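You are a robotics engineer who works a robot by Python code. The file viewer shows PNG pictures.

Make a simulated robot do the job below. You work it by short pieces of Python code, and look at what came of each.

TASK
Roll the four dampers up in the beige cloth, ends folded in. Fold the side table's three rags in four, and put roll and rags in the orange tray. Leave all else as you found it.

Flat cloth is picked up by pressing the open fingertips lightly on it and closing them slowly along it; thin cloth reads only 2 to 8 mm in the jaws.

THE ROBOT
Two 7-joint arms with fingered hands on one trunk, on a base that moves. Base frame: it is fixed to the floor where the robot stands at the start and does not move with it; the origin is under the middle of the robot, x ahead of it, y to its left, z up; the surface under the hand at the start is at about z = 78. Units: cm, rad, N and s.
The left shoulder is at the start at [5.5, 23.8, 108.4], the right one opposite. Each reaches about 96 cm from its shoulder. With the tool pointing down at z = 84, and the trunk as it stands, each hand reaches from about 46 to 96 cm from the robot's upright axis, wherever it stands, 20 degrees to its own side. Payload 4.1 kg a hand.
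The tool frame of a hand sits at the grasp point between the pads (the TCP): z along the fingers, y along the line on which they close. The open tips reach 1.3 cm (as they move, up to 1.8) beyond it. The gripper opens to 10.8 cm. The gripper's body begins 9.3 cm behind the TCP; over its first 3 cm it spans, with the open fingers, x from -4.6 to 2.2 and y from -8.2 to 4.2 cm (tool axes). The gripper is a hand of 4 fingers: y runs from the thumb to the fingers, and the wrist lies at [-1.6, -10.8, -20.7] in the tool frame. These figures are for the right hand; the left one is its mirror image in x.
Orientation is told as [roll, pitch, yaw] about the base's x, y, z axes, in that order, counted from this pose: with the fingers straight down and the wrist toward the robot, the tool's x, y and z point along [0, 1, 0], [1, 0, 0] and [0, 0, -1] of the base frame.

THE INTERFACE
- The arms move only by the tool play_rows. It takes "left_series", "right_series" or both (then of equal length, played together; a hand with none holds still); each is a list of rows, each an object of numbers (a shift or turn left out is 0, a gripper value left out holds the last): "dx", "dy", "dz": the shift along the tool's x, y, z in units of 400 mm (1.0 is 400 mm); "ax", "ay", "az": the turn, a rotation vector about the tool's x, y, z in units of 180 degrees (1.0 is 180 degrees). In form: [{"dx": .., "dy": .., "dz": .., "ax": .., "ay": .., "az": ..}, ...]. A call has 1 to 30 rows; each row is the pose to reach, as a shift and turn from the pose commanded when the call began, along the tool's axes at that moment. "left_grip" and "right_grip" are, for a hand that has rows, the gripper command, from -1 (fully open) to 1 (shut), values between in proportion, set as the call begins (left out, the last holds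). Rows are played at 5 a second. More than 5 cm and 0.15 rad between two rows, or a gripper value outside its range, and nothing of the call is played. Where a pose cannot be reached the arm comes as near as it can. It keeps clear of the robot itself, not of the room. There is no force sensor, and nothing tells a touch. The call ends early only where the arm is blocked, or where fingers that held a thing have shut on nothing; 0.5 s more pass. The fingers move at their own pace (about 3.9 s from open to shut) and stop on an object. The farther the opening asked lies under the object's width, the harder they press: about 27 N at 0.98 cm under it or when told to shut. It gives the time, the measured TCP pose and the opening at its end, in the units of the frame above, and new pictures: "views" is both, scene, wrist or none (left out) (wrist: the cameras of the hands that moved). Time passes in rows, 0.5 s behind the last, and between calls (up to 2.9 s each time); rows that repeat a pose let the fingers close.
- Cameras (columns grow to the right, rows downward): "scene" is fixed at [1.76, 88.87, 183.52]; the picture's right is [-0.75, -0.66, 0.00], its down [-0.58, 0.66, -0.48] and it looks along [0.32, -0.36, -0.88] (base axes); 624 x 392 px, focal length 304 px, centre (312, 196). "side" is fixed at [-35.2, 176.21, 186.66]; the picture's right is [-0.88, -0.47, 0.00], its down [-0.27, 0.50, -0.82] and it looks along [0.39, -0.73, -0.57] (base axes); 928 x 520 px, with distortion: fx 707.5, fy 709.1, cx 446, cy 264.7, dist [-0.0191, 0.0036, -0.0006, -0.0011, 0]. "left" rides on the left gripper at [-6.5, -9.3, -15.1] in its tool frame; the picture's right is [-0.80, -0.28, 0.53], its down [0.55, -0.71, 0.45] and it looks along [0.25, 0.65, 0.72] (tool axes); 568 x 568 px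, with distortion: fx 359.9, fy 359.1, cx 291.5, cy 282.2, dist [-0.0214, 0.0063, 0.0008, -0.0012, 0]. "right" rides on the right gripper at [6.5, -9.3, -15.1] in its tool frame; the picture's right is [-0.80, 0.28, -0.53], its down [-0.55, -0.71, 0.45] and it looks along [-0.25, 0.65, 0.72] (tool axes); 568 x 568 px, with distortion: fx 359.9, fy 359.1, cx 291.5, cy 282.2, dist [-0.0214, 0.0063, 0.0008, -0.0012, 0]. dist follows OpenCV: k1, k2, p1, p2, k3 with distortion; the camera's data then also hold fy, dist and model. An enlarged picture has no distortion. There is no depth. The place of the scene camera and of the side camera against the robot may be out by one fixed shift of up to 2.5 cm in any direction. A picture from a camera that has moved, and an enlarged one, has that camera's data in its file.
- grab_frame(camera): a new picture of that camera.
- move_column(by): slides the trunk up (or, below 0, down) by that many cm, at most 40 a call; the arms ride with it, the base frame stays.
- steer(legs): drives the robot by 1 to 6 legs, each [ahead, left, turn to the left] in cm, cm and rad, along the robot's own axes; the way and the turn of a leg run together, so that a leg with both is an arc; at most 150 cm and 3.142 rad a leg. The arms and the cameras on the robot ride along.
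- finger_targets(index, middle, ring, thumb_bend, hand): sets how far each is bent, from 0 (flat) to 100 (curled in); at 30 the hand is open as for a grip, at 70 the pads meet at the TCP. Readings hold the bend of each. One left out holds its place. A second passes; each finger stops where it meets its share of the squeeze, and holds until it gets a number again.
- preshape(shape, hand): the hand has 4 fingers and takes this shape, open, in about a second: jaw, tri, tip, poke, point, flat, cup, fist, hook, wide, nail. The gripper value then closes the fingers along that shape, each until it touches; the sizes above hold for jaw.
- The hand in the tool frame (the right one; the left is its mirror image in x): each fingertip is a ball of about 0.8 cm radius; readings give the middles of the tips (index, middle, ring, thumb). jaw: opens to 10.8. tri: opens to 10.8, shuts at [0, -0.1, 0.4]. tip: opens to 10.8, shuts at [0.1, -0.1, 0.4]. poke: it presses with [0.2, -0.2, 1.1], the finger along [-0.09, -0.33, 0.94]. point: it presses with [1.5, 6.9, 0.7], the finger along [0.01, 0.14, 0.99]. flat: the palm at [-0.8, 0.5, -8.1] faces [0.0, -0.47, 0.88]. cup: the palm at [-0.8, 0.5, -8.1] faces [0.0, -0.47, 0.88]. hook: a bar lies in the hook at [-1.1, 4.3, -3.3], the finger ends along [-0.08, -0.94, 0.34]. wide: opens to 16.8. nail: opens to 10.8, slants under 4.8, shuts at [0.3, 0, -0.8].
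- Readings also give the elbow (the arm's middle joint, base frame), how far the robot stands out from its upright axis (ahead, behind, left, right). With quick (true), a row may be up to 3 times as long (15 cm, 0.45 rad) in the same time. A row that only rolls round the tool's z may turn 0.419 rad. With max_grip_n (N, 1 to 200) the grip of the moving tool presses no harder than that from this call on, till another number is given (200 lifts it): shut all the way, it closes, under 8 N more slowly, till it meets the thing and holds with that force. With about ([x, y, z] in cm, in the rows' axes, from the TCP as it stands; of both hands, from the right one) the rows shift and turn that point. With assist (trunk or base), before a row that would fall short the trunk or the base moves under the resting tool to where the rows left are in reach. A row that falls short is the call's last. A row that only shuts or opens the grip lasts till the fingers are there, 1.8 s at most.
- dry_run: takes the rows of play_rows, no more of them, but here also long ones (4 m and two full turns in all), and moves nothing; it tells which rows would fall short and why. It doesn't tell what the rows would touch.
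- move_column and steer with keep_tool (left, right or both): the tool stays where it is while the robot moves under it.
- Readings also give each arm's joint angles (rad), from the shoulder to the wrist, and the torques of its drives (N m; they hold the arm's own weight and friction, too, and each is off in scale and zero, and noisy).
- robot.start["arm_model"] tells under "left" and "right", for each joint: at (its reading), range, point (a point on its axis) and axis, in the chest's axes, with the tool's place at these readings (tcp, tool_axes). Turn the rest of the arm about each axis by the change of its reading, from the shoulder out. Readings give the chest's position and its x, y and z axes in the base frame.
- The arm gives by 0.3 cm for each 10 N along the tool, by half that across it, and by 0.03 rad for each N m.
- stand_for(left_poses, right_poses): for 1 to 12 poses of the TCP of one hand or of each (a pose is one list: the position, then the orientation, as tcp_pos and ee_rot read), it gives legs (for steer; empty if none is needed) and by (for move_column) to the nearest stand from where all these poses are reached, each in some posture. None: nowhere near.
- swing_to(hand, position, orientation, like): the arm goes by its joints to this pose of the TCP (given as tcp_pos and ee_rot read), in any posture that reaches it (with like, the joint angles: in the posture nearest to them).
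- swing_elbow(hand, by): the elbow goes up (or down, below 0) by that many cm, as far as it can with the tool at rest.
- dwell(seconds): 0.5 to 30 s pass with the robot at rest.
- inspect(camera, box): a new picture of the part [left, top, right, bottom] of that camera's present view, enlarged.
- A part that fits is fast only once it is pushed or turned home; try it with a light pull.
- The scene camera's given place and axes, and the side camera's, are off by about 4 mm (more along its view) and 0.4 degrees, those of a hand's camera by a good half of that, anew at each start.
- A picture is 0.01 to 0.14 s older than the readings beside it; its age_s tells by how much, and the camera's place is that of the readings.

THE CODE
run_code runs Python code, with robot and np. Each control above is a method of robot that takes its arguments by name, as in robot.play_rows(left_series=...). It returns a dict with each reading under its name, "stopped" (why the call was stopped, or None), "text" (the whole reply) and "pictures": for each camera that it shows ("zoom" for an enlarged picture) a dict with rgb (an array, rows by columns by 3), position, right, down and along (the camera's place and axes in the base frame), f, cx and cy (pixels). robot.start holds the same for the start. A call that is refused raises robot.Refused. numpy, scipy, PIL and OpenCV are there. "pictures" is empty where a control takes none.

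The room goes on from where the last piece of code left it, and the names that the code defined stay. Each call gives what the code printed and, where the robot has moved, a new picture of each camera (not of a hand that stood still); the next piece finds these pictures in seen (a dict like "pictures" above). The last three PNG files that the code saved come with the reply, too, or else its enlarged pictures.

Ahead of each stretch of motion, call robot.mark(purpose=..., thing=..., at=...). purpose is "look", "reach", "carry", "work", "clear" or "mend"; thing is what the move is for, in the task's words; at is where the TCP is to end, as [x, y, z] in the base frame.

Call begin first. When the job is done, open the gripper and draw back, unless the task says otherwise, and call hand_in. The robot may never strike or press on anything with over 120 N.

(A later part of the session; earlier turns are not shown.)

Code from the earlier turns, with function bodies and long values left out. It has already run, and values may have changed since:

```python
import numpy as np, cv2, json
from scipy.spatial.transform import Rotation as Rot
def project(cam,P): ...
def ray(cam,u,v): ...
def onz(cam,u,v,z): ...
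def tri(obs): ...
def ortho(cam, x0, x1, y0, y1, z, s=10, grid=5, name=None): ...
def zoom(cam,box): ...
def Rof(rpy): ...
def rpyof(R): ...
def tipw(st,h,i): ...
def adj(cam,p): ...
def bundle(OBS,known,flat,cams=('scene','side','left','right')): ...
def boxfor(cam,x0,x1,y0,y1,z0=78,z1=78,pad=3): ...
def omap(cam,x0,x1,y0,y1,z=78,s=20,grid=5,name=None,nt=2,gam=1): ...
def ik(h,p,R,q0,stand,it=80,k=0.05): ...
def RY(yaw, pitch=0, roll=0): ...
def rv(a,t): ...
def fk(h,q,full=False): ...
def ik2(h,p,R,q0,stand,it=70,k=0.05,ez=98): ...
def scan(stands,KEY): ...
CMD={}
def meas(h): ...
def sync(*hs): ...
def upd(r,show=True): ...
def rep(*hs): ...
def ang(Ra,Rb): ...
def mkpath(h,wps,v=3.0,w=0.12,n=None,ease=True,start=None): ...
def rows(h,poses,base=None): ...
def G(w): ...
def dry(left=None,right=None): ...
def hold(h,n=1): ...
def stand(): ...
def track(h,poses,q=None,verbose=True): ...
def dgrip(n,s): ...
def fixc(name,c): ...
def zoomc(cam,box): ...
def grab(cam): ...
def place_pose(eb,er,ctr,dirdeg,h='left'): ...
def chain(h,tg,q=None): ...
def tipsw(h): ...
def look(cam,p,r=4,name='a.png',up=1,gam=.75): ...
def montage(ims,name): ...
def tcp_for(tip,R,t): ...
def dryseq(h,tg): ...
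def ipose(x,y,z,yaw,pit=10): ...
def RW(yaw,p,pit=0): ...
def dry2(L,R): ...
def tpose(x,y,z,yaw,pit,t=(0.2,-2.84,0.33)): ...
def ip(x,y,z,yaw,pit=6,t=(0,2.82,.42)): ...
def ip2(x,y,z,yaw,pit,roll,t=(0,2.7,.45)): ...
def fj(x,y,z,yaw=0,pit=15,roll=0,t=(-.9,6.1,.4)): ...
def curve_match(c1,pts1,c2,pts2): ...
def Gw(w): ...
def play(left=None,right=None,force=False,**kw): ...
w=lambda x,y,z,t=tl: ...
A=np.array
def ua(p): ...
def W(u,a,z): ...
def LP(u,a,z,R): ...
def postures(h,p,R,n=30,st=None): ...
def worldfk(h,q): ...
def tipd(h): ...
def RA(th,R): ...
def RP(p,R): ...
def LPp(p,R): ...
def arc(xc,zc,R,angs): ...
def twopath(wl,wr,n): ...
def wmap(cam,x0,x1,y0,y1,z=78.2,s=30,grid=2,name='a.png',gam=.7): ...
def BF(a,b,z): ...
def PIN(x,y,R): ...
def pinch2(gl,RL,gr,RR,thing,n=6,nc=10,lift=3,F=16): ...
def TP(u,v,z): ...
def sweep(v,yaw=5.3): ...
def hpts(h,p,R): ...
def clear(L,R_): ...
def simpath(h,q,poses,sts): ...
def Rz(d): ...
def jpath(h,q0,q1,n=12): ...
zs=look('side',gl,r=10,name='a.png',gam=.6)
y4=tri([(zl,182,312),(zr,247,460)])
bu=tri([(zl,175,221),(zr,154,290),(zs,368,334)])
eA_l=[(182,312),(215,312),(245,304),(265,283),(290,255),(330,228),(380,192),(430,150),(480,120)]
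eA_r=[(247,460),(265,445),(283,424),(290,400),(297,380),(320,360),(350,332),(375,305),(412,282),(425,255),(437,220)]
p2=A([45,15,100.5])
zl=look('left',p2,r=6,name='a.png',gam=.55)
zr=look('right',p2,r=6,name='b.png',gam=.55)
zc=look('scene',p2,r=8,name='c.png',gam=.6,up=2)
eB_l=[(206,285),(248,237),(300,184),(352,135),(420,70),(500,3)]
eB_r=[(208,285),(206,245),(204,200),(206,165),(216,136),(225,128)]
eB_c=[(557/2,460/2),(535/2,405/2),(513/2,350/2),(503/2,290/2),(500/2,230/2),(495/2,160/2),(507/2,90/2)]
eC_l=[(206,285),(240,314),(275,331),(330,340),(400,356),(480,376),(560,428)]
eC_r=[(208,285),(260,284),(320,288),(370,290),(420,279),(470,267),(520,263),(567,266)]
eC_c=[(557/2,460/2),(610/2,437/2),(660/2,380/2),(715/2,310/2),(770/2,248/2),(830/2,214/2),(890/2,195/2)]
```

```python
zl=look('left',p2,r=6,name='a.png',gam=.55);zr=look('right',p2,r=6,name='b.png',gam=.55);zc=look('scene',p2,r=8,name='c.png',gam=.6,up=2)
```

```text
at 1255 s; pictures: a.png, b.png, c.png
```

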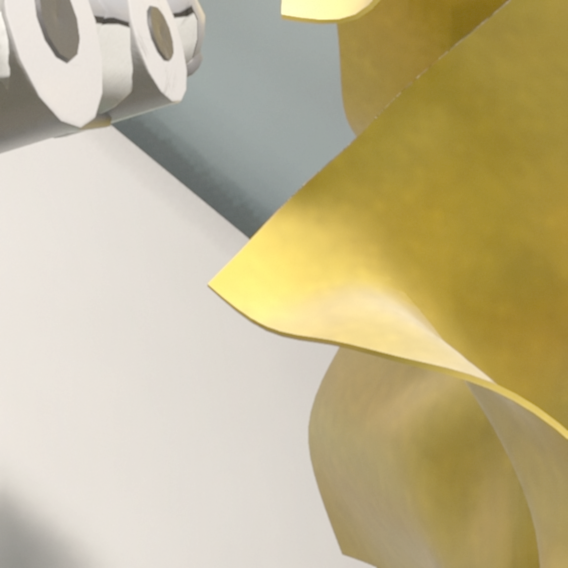

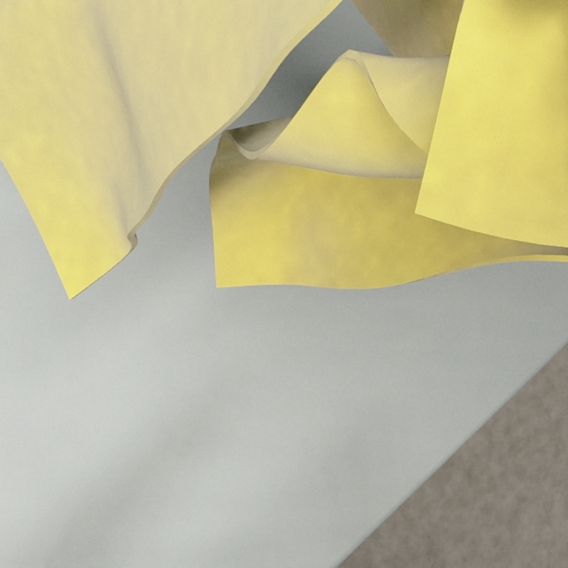

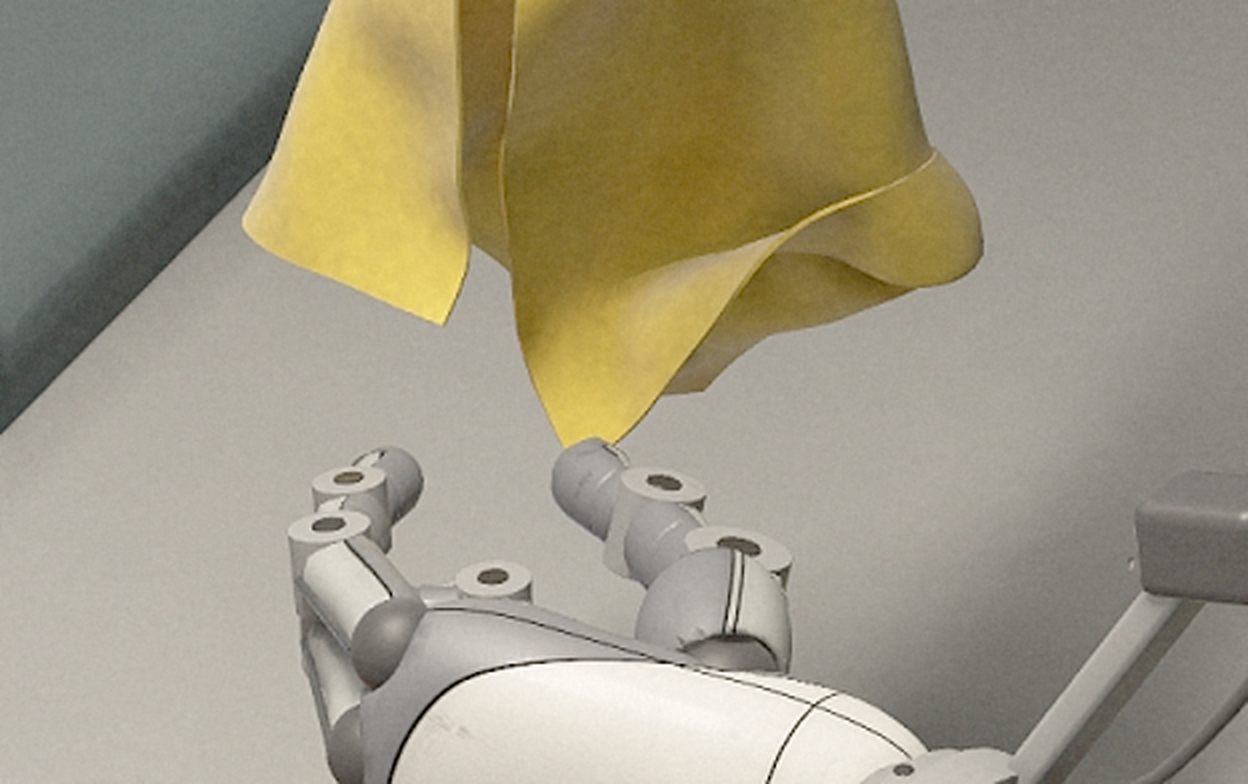

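```python
p4=A([49.5,18,104.5])
zl=look('left',p4,r=5,name='a.png',gam=.9);zr=look('right',p4,r=6,name='b.png',gam=.9);zc=look('scene',p4,r=8,name='c.png',gam=.8,up=2)
```

```text
at 1255 s; pictures: a.png, b.png, c.png
```

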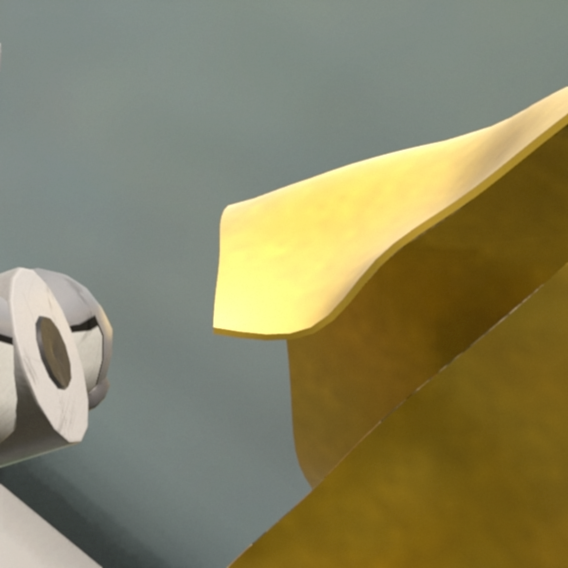

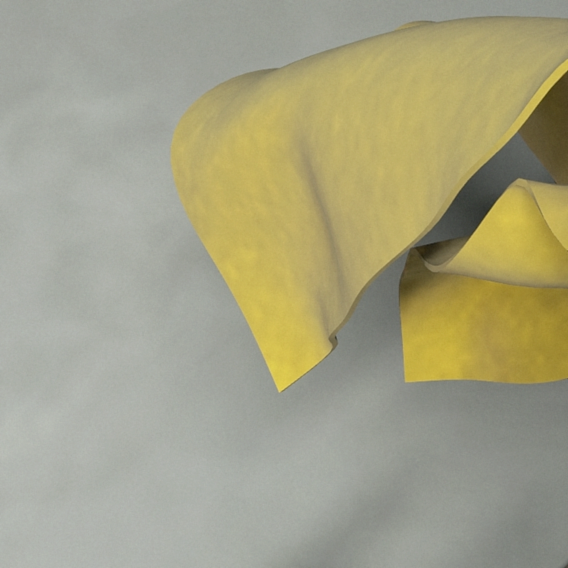

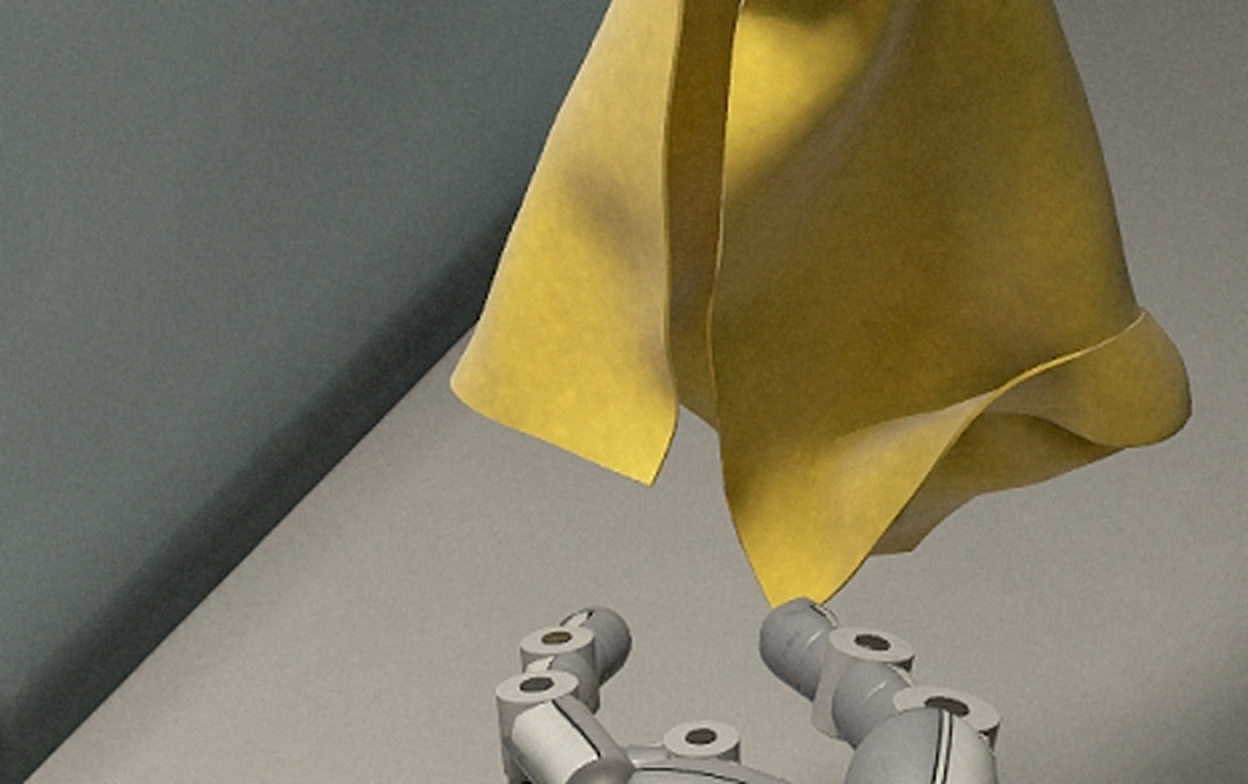

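```python
y4=tri([(zl,213,328),(zr,279,392)]);print('y4',y4,tri([(zl,213,328),(zr,279,392),(zc,651/2,485/2)]))
print('A');curve_match(zl,[(213,330),(270,337),(310,330),(345,300),(390,252),(450,210),(520,156)],zr,[(279,392),(310,370),(334,345),(333,335),(350,308),(375,275),(410,245),(445,205),(480,165)])
print('bottom');curve_match(zl,[(213,328),(216,290),(220,250),(222,215)],zr,[(279,392),(255,340),(230,288),(200,240),(180,200),(171,160)])
print('B');curve_match(zl,[(230,567),(312,487),(380,422),(460,355),(550,278)],zr,[(405,382),(402,330),(399,295),(404,265),(413,248),(440,243),(470,237),(500,195),(518,180)])
print('B l-c');curve_match(zl,[(230,567),(312,487),(380,422),(460,355),(550,278)],zc,[(775/2,607/2),(740/2,540/2),(723/2,480/2),(717/2,410/2),(710/2,330/2),(720/2,250/2),(725/2,150/2)])
```

```text
y4 (array([ 47.57,  18.97, 104.06]), array([0.06, 0.06])) (array([ 47.67,  19.02, 103.93]), array([0.17, 0.09, 0.21]))
A
[ 47.6   18.85 104.  ] [0.01 0.01]
[ 47.74  18.15 104.58] [0.01 0.01]
[ 48.12  17.67 104.98] [0.01 0.01]
[ 48.28  17.65 105.77] [0.01 0.01]
[ 48.34  17.85 106.96] [0.01 0.01]
[ 48.63  17.69 108.1 ] [0. 0.]
[ 48.85  17.64 109.5 ] [0.01 0.01]
bottom
[ 47.57  18.97 104.06] [0.06 0.06]
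[ 48.7   18.98 103.95] [0. 0.]
[ 50.25  18.96 103.69] [0.01 0.01]
[ 51.68  19.   103.47] [0.01 0.01]
B
[ 48.18  14.97 100.1 ] [0.01 0.01]
[ 48.49  15.21 102.42] [0. 0.]
[ 48.72  15.37 104.23] [0.01 0.01]
[ 48.77  15.55 106.23] [0.01 0.01]
[ 48.84  15.76 108.32] [0.01 0.01]
B l-c
[48.58 14.73 99.79] [0.02 0.02]
[ 48.95  14.98 102.09] [0.03 0.03]
[ 49.19  15.16 103.92] [0.04 0.04]
[ 49.3   15.28 105.96] [0.01 0.01]
[ 49.21  15.55 108.18] [0.01 0.01]
at 1255 s; pictures: none, as the robot has not moved
```

```python
for yw,pt,tl in [(70,-12,-82),(62,-12,-80),(55,-12,-80),(62,-20,-85),(70,-20,-90)]:
    Rl=RY(yw,pt,tl);zt=Rl[:,2];tip=A([50.6,18.15,105.7]);gl=tip-.45*zt
    L=mkpath('left',[(gl-5.5*zt,Rl),(gl,Rl)],n=12)
    print(yw,pt,tl,zt,dry2(L,hold('right',12)),clear(L,hold('right',12)));track('left',L)
```

```text
70 -12 -82 [ 0.94 -0.31 -0.14] every row is in reach (np.float64(12.1), 9)
left maxerr 0.00 minmargin 0.11 minelbz 99 end elbow [ 20.97  47.75 100.3 ] q [ 0.89  0.28 -1.27  1.65 -0.67 -1.77  2.89]
62 -12 -80 [ 0.89 -0.43 -0.17] every row is in reach (np.float64(12.1), 9)
left maxerr 0.00 minmargin 0.13 minelbz 100 end elbow [ 20.82  50.89 100.78] q [ 0.88  0.37 -1.26  1.74 -0.63 -1.65  2.87]
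55 -12 -80 [ 0.83 -0.54 -0.17] every row is in reach (np.float64(12.2), 9)
left maxerr 0.00 minmargin 0.12 minelbz 100 end elbow [ 20.32  53.7  101.1 ] q [ 0.86  0.44 -1.26  1.79 -0.62 -1.5   2.88]
62 -20 -85 [ 0.89 -0.44 -0.08] every row is in reach (np.float64(12.3), 11)
left maxerr 0.00 minmargin 0.10 minelbz 100 end elbow [ 20.53  51.74 100.65] q [ 0.87  0.39 -1.31  1.67 -0.79 -1.58  2.9 ]
70 -20 -90 [ 0.94 -0.34 -0.  ] every row is in reach (np.float64(12.3), 11)
left maxerr 0.00 minmargin 0.05 minelbz 98 end elbow [20.41 48.92 99.78] q [ 0.87  0.31 -1.31  1.56 -0.86 -1.68  2.95]
at 1255 s; pictures: scene, side
```

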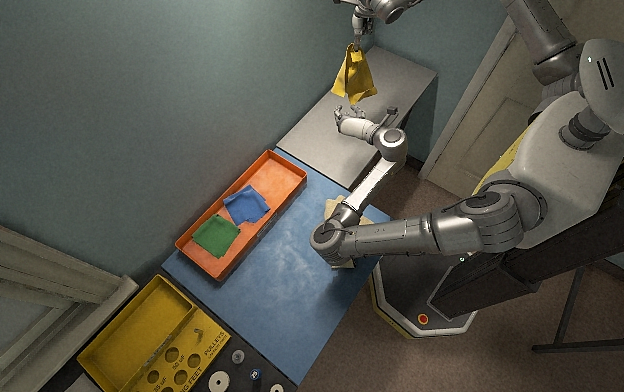

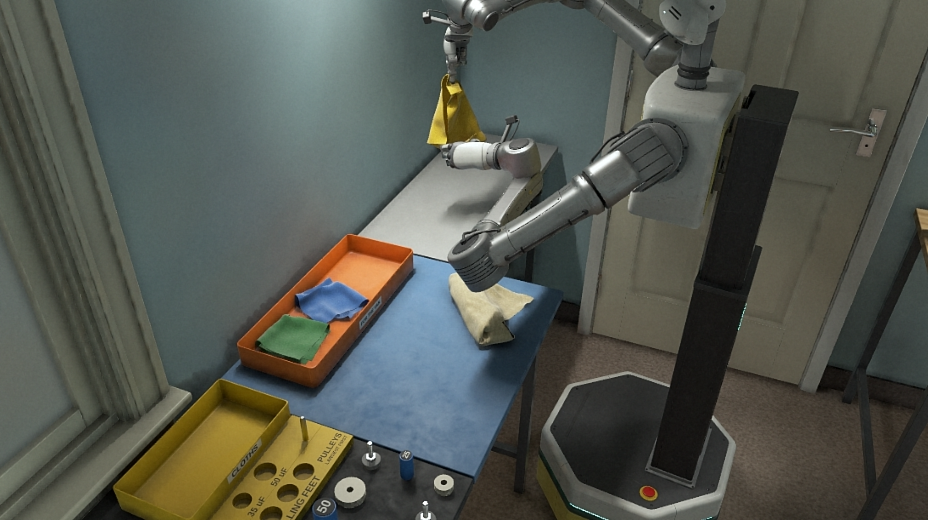

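```python
Rl=RY(70,-12,-82);gl=A([50.5,18.35,105.9])
robot.mark(purpose='reach',thing='yellow rag',at=list(gl))
L=mkpath('left',[(A([43.3,20.3,106.3]),RY(66,-10,-80)),(A([46.3,18.5,106.0]),Rl)],n=11)
play(L,lw=2.2)
print(tipsw('left'))
zl=look('left',p4,r=5,name='a.png',gam=.9);zr=look('right',p4,r=6,name='b.png',gam=.9);zc=look('scene',p4,r=8,name='c.png',gam=.8,up=2)
```

```text
[array([ 47.25,  20.11, 106.31]), array([ 45.91,  16.68, 105.47])]
at 1258 s; pictures: scene, left, side, a.png, b.png, c.png
```

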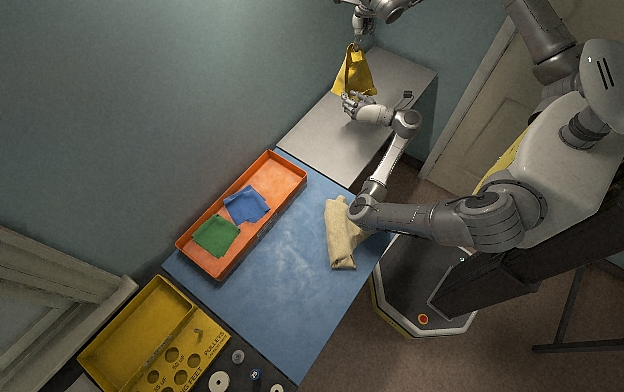

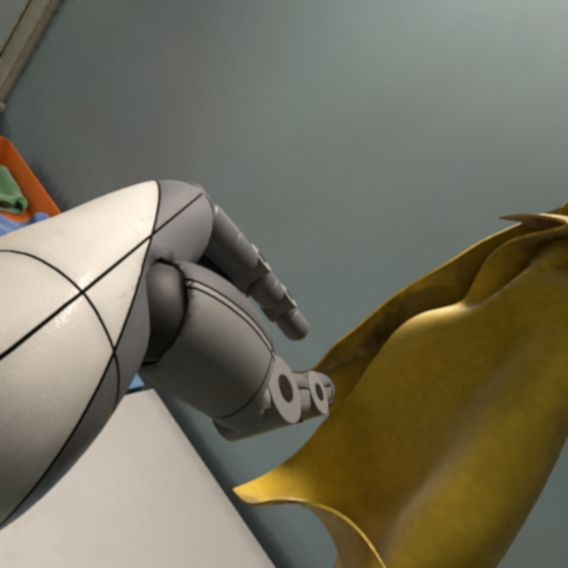

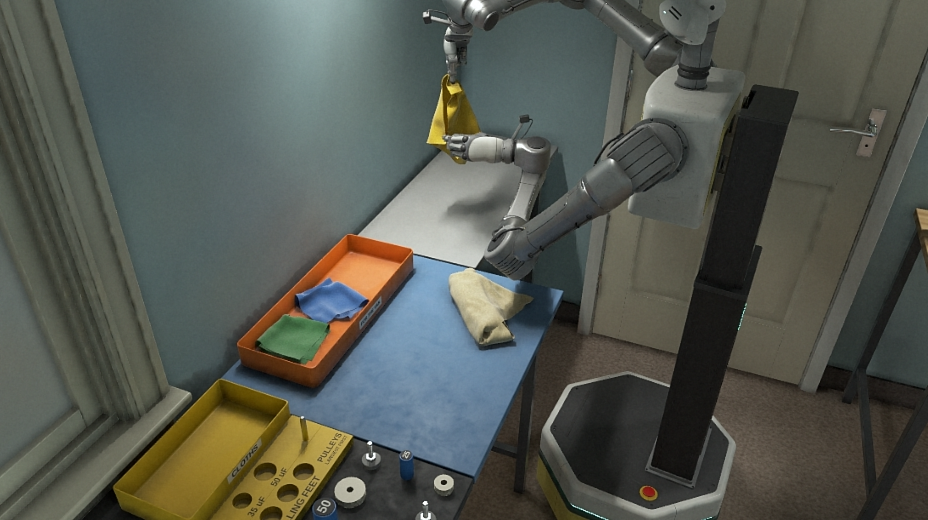

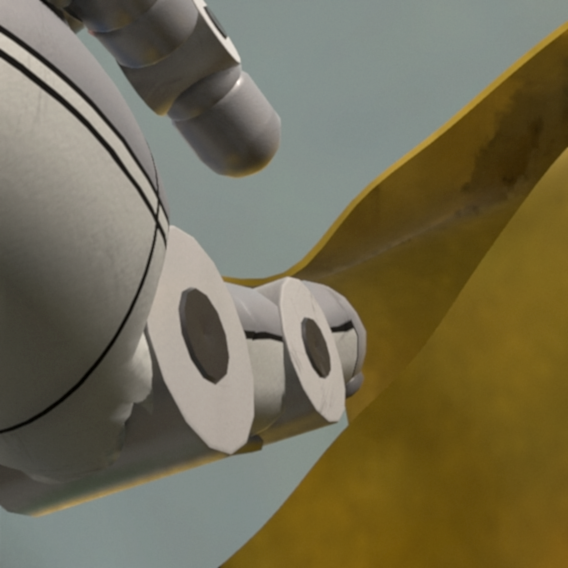

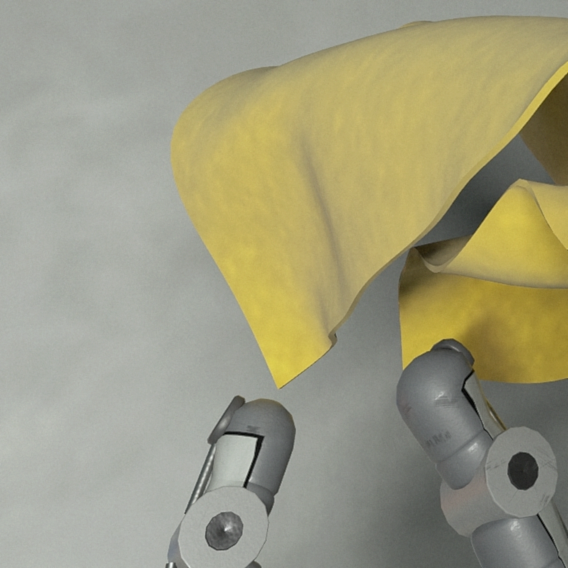

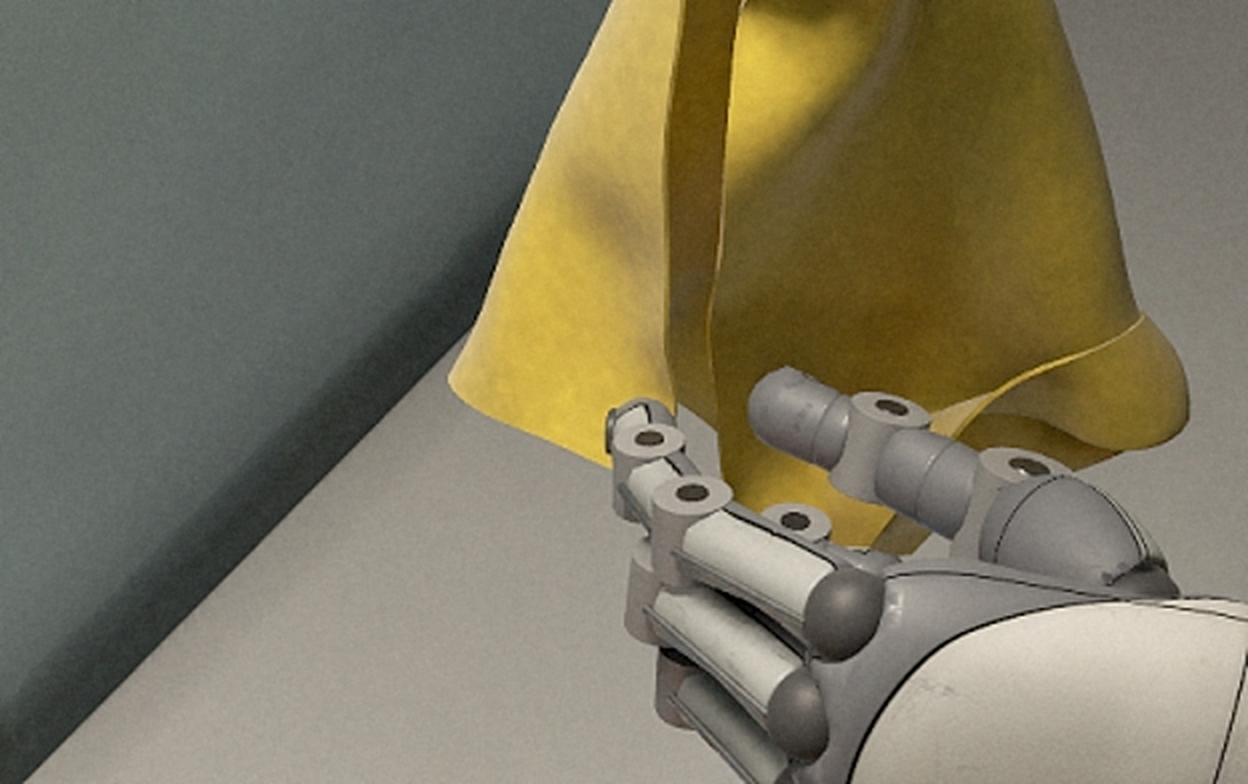

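```python
play(mkpath('left',[(gl+[.1,0,0],Rl)],n=6))
play(hold('left',6),left_grip=1,max_grip_n=15)
print(tipd('left'),tipd('right'))
zl=look('left',p4,r=5,name='a.png',gam=.9);zr=look('right',p4,r=6,name='b.png',gam=.9);zc=look('scene',p4,r=8,name='c.png',gam=.8,up=2)
```

```text
1.34 1.45
at 1263 s; pictures: scene, left, side, a.png, b.png, c.png
```

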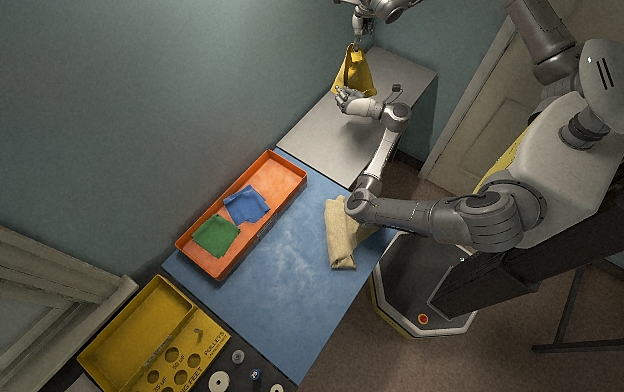

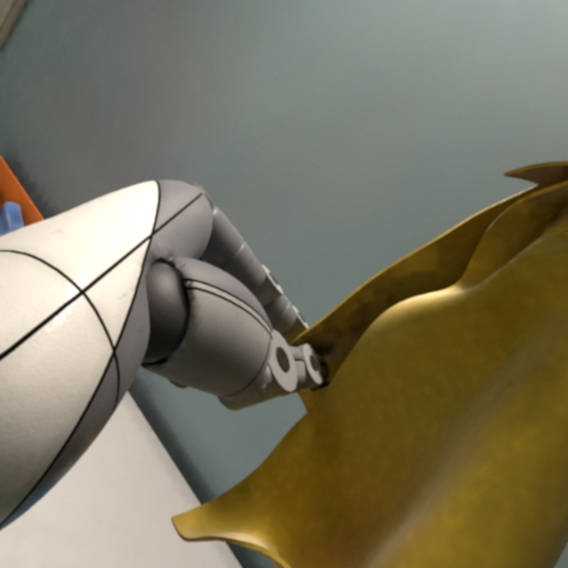

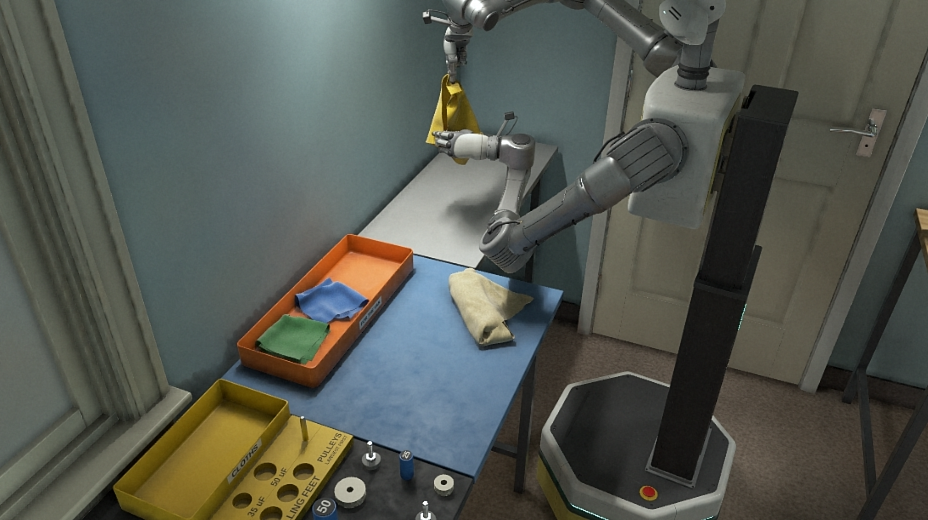

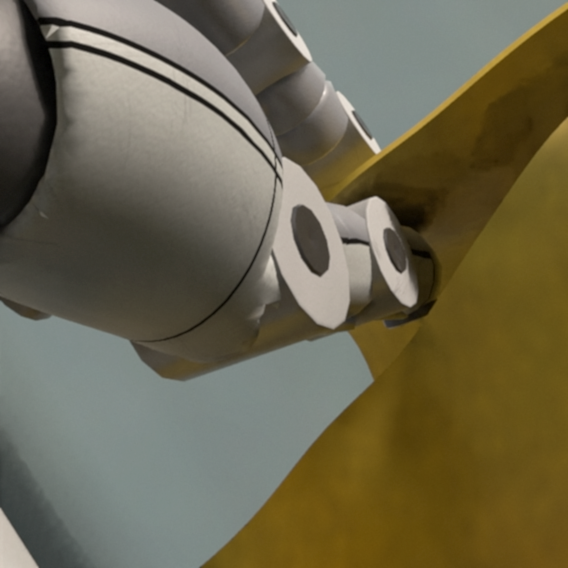

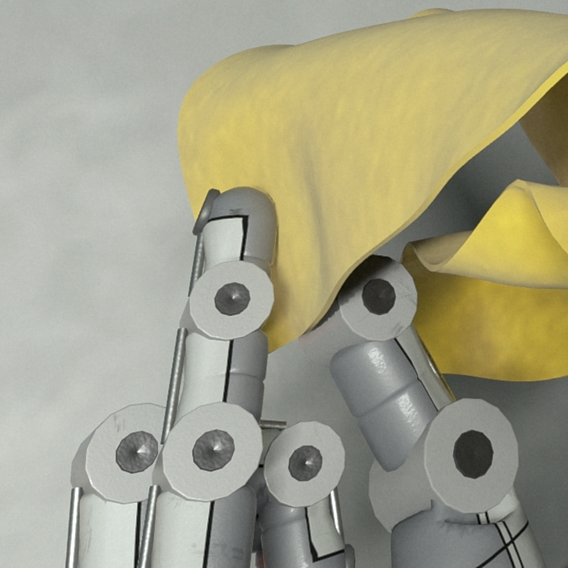

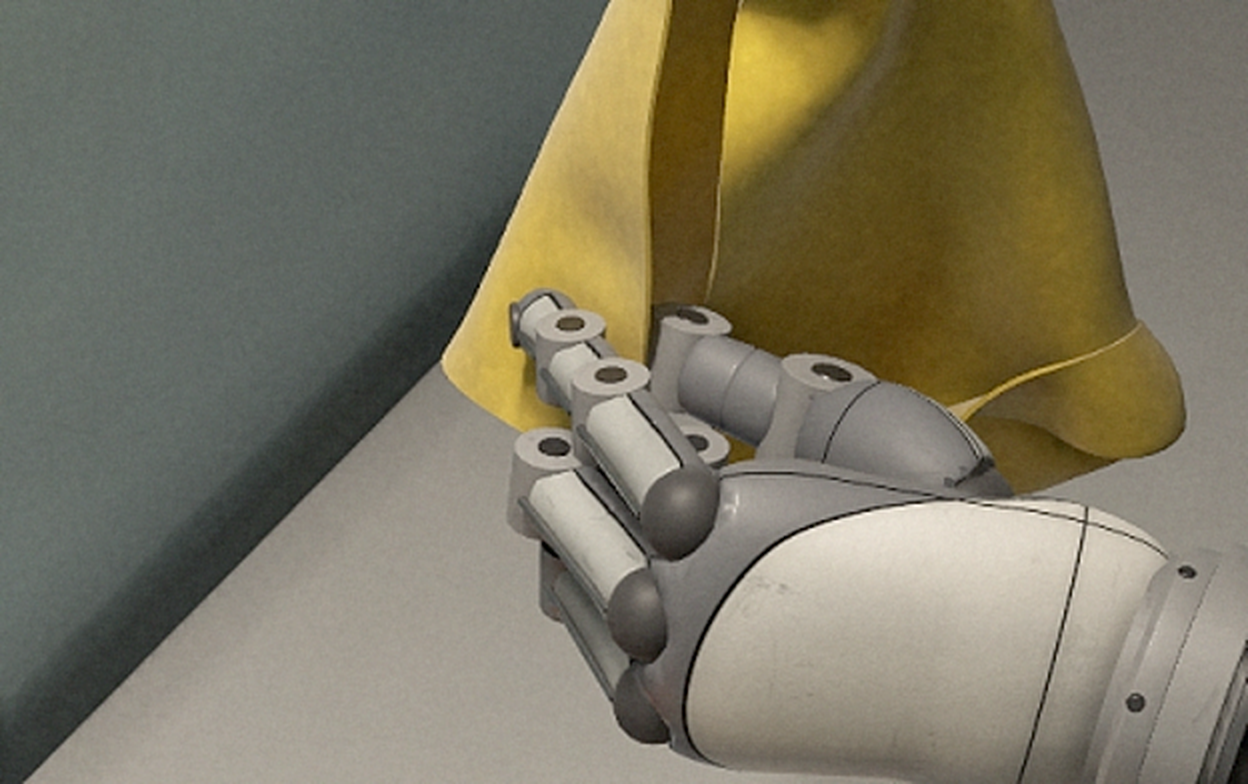

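```python
pr0=CMD['right'][0];pl0=CMD['left'][0];d0=pl0-pr0;print(np.linalg.norm(d0))
wl=[];wr=[]
for t,(pr,yr,Rl_) in zip((.25,.5,.75,1),[(A([50.5,13,118]),-15,RY(55,-8,-70)),(A([52.5,12.8,115]),25,RY(37,-4,-50)),(A([55,12.5,111.5]),55,RY(18,0,-28)),(A([57,12,107.5]),72,RY(0,0,-8))]):
    u=Rot.from_rotvec(np.cross(d0,[0,1,0])/np.linalg.norm(np.cross(d0,[0,1,0]))*np.arccos(d0[1]/np.linalg.norm(d0))*t).apply(d0/np.linalg.norm(d0))
    wl.append((pr+u*(15.0-.3*np.sin(np.pi*t)),Rl_));wr.append((pr,RY(yr,10*(1-t))))
L,R_=twopath(wl,wr,28)
print([round(np.linalg.norm(a[0]-b[0]),1) for a,b in zip(L,R_)][::3],clear(L,R_),dry2(L,R_))
track('left',L);track('right',R_)
```

```text
15.16550361840977
[np.float64(15.2), np.float64(15.0), np.float64(14.9), np.float64(14.8), np.float64(14.7), np.float64(14.7), np.float64(14.8), np.float64(14.8), np.float64(14.8), np.float64(15.0)] (np.float64(8.9), 15) every row is in reach
left maxerr 0.00 minmargin 0.27 minelbz 96 end elbow [ 26.41  57.95 118.66] q [ 1.26  0.68 -1.    1.68  0.87 -1.4   1.24]
right maxerr 0.00 minmargin 0.26 minelbz 127 end elbow [ 26.31 -17.4  127.42] q [ 1.5   0.77 -1.21  1.32  1.9  -1.06 -0.47]
at 1263 s; pictures: scene, side
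```

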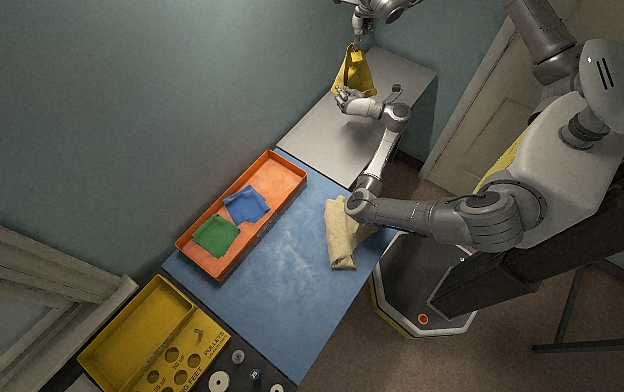

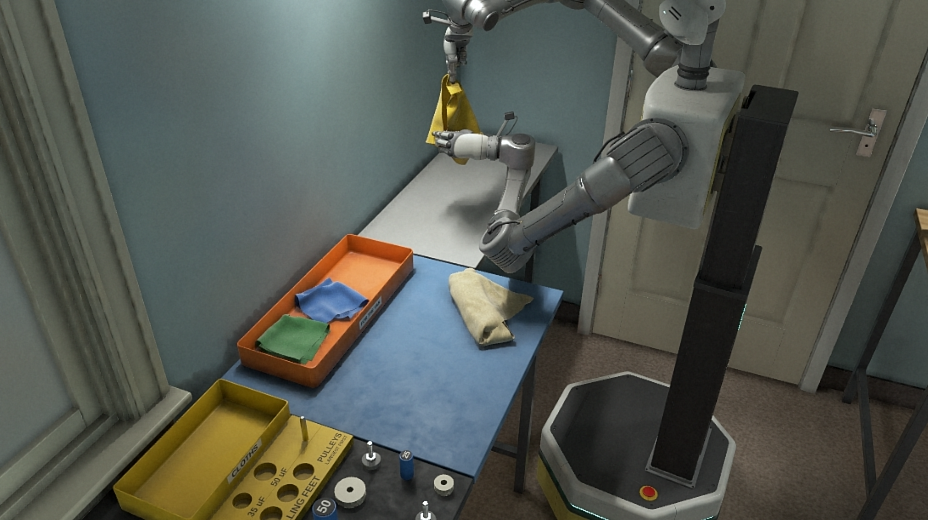

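```python
robot.mark(purpose='work',thing='yellow rag',at=[57,27,107.5])
play(L,R_)
print(tipd('left'),tipd('right'));rep()
look('side',[57,19,97],r=17,name='a.png',gam=.7);look('scene',[57,19,97],r=17,name='b.png',gam=.7,up=2)
```

```text
1.41 1.49
left [ 57.    27.09 107.43] cmd [ 57.   27.  107.5] rpy [-7.91  0.11  0.17] w 0.0 elb [26.0, 58.1, 118.5] 
   tips [[-0.26, 0.42, 0.39], [0.88, -0.28, -6.27], [2.72, -0.35, -7.03], [-0.08, -0.98, 0.47]] 
   q [1.265, 0.672, -0.99, 1.684, 0.867, -1.415, 1.241] tq [24.43, 6.8, 7.88, 1.53, -2.26, 0.21, -0.04]
right [ 57.    11.94 107.47] cmd [ 57.   12.  107.5] rpy [ 0.17 -0.11 71.91] w 0.0 elb [25.8, -17.7, 127.5] 
   tips [[0.19, 0.46, 0.4], [-0.91, -0.3, -6.45], [-2.79, -0.49, -7.12], [0.14, -1.03, 0.34]] 
   q [1.491, 0.791, -1.204, 1.346, 1.897, -1.056, -0.461] tq [26.86, 10.32, 11.35, 0.53, -0.81, 0.34, -0.26]
at 1269 s; pictures: scene, right, left, side, a.png, b.png
```

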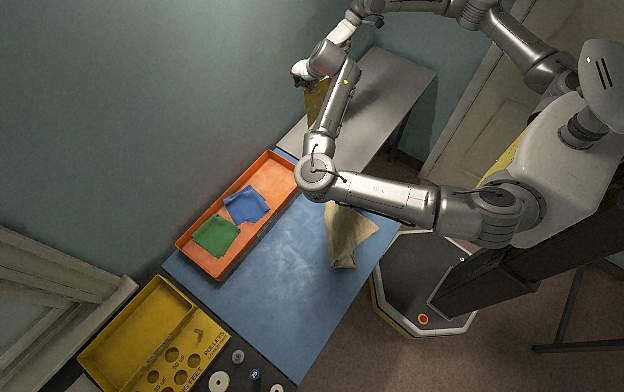

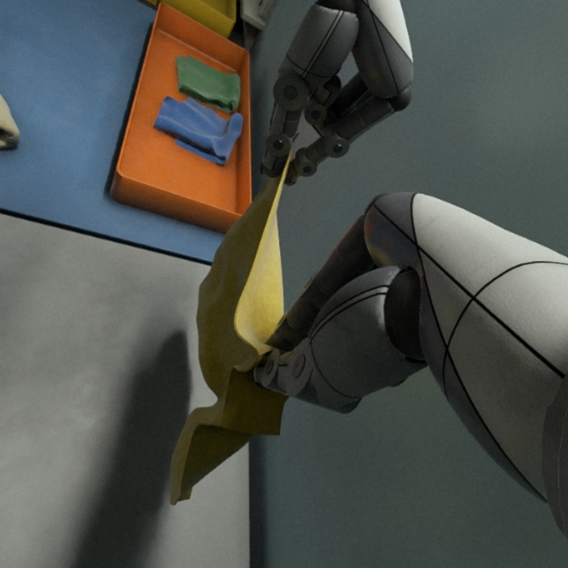

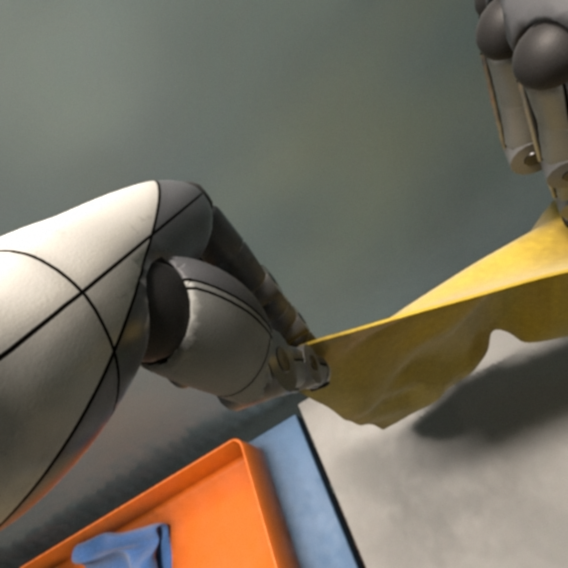

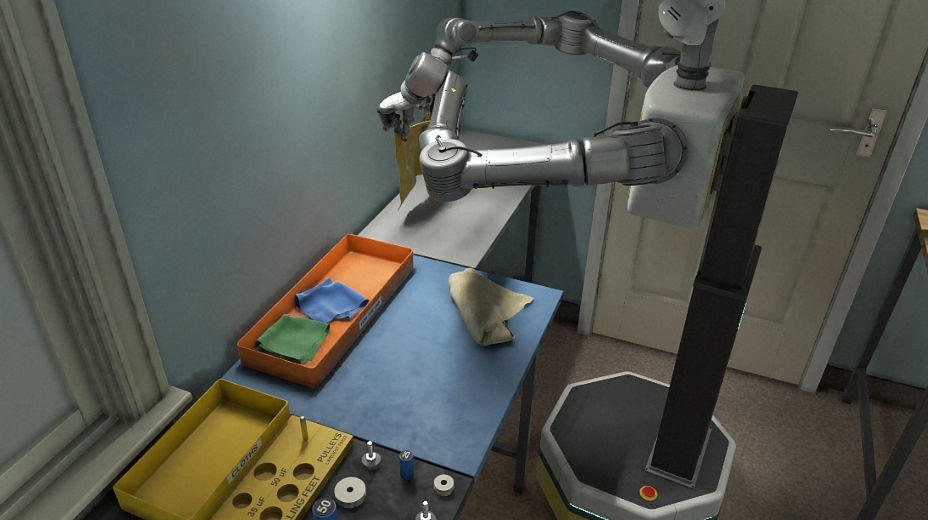

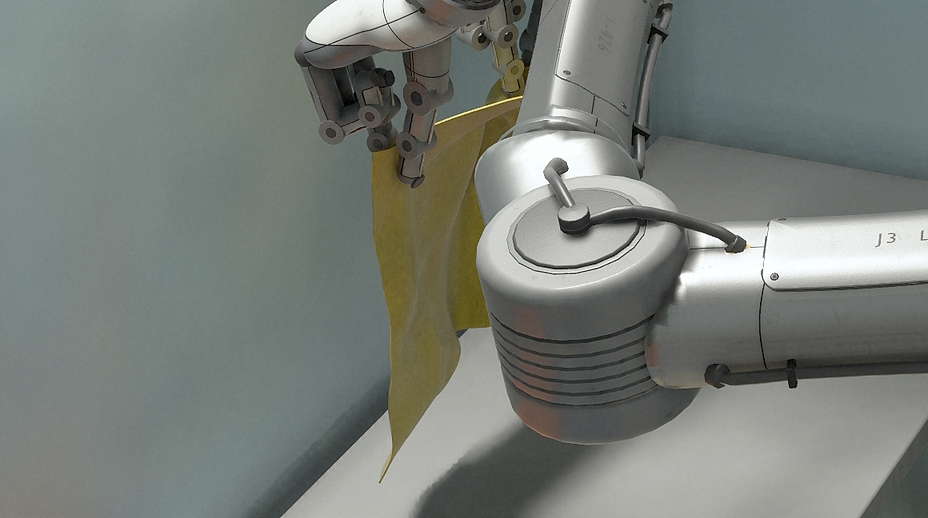

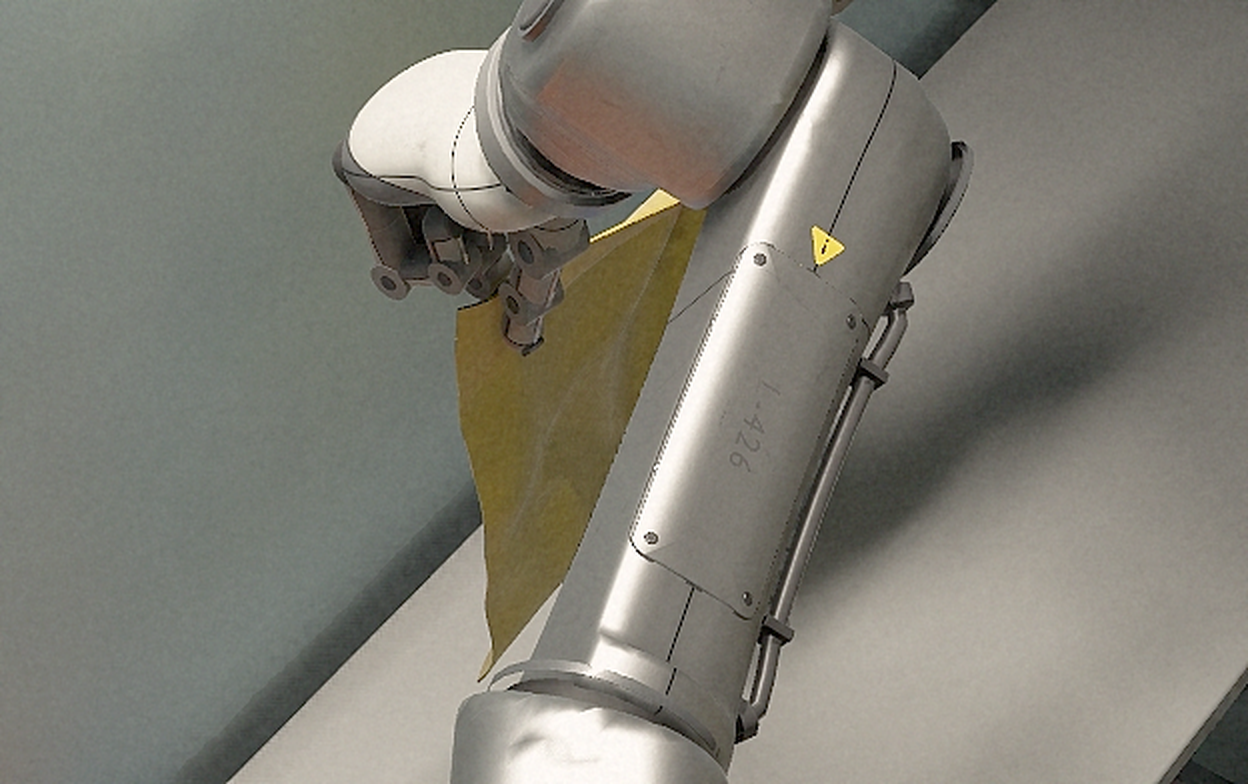

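```python
def tY(R,d): return Rot.from_euler('y',d,degrees=True).as_matrix()@R
pts=[(58.6,103.2,0),(56.3,100.4,-3),(51,96.3,-10),(45.3,91,-18),(40.3,85.6,-27),(36.8,81.2,-35)]
wl=[(A([x,28.5 if i else 28,z]),tY(RY(0,0,-6),t)) for i,(x,z,t) in enumerate(pts)]
wr=[(A([x,13.3 if i else 12.9,z]),tY(RY(72),t*.65)) for i,(x,z,t) in enumerate(pts)]
L,R_=twopath(wl,wr,28)
print(clear(L,R_));track('left',L);track('right',R_)
robot.mark(purpose='work',thing='yellow rag',at=[36.8,28.5,81.2])
play(L,R_)
print(tipd('left'),tipd('right'))
omap('side',28,64,0,38,z=78.2,s=22,name='a.png',gam=.7);omap('scene',28,64,0,38,z=78.2,s=22,name='b.png',gam=.7)
```

```text
(np.float64(9.2), 4)
left maxerr 0.00 minmargin 0.45 minelbz 96 end elbow [ 8.38 64.48 95.77] q [ 0.5   0.67 -1.41  1.93 -0.71 -1.29  1.82]
right maxerr 0.00 minmargin 0.44 minelbz 105 end elbow [ 13.05 -27.99 104.67] q [ 0.72  0.87 -1.34  2.07  0.28 -0.68  0.33]
1.31 1.49
at 1275 s; pictures: scene, right, left, side, a.png, b.png
```

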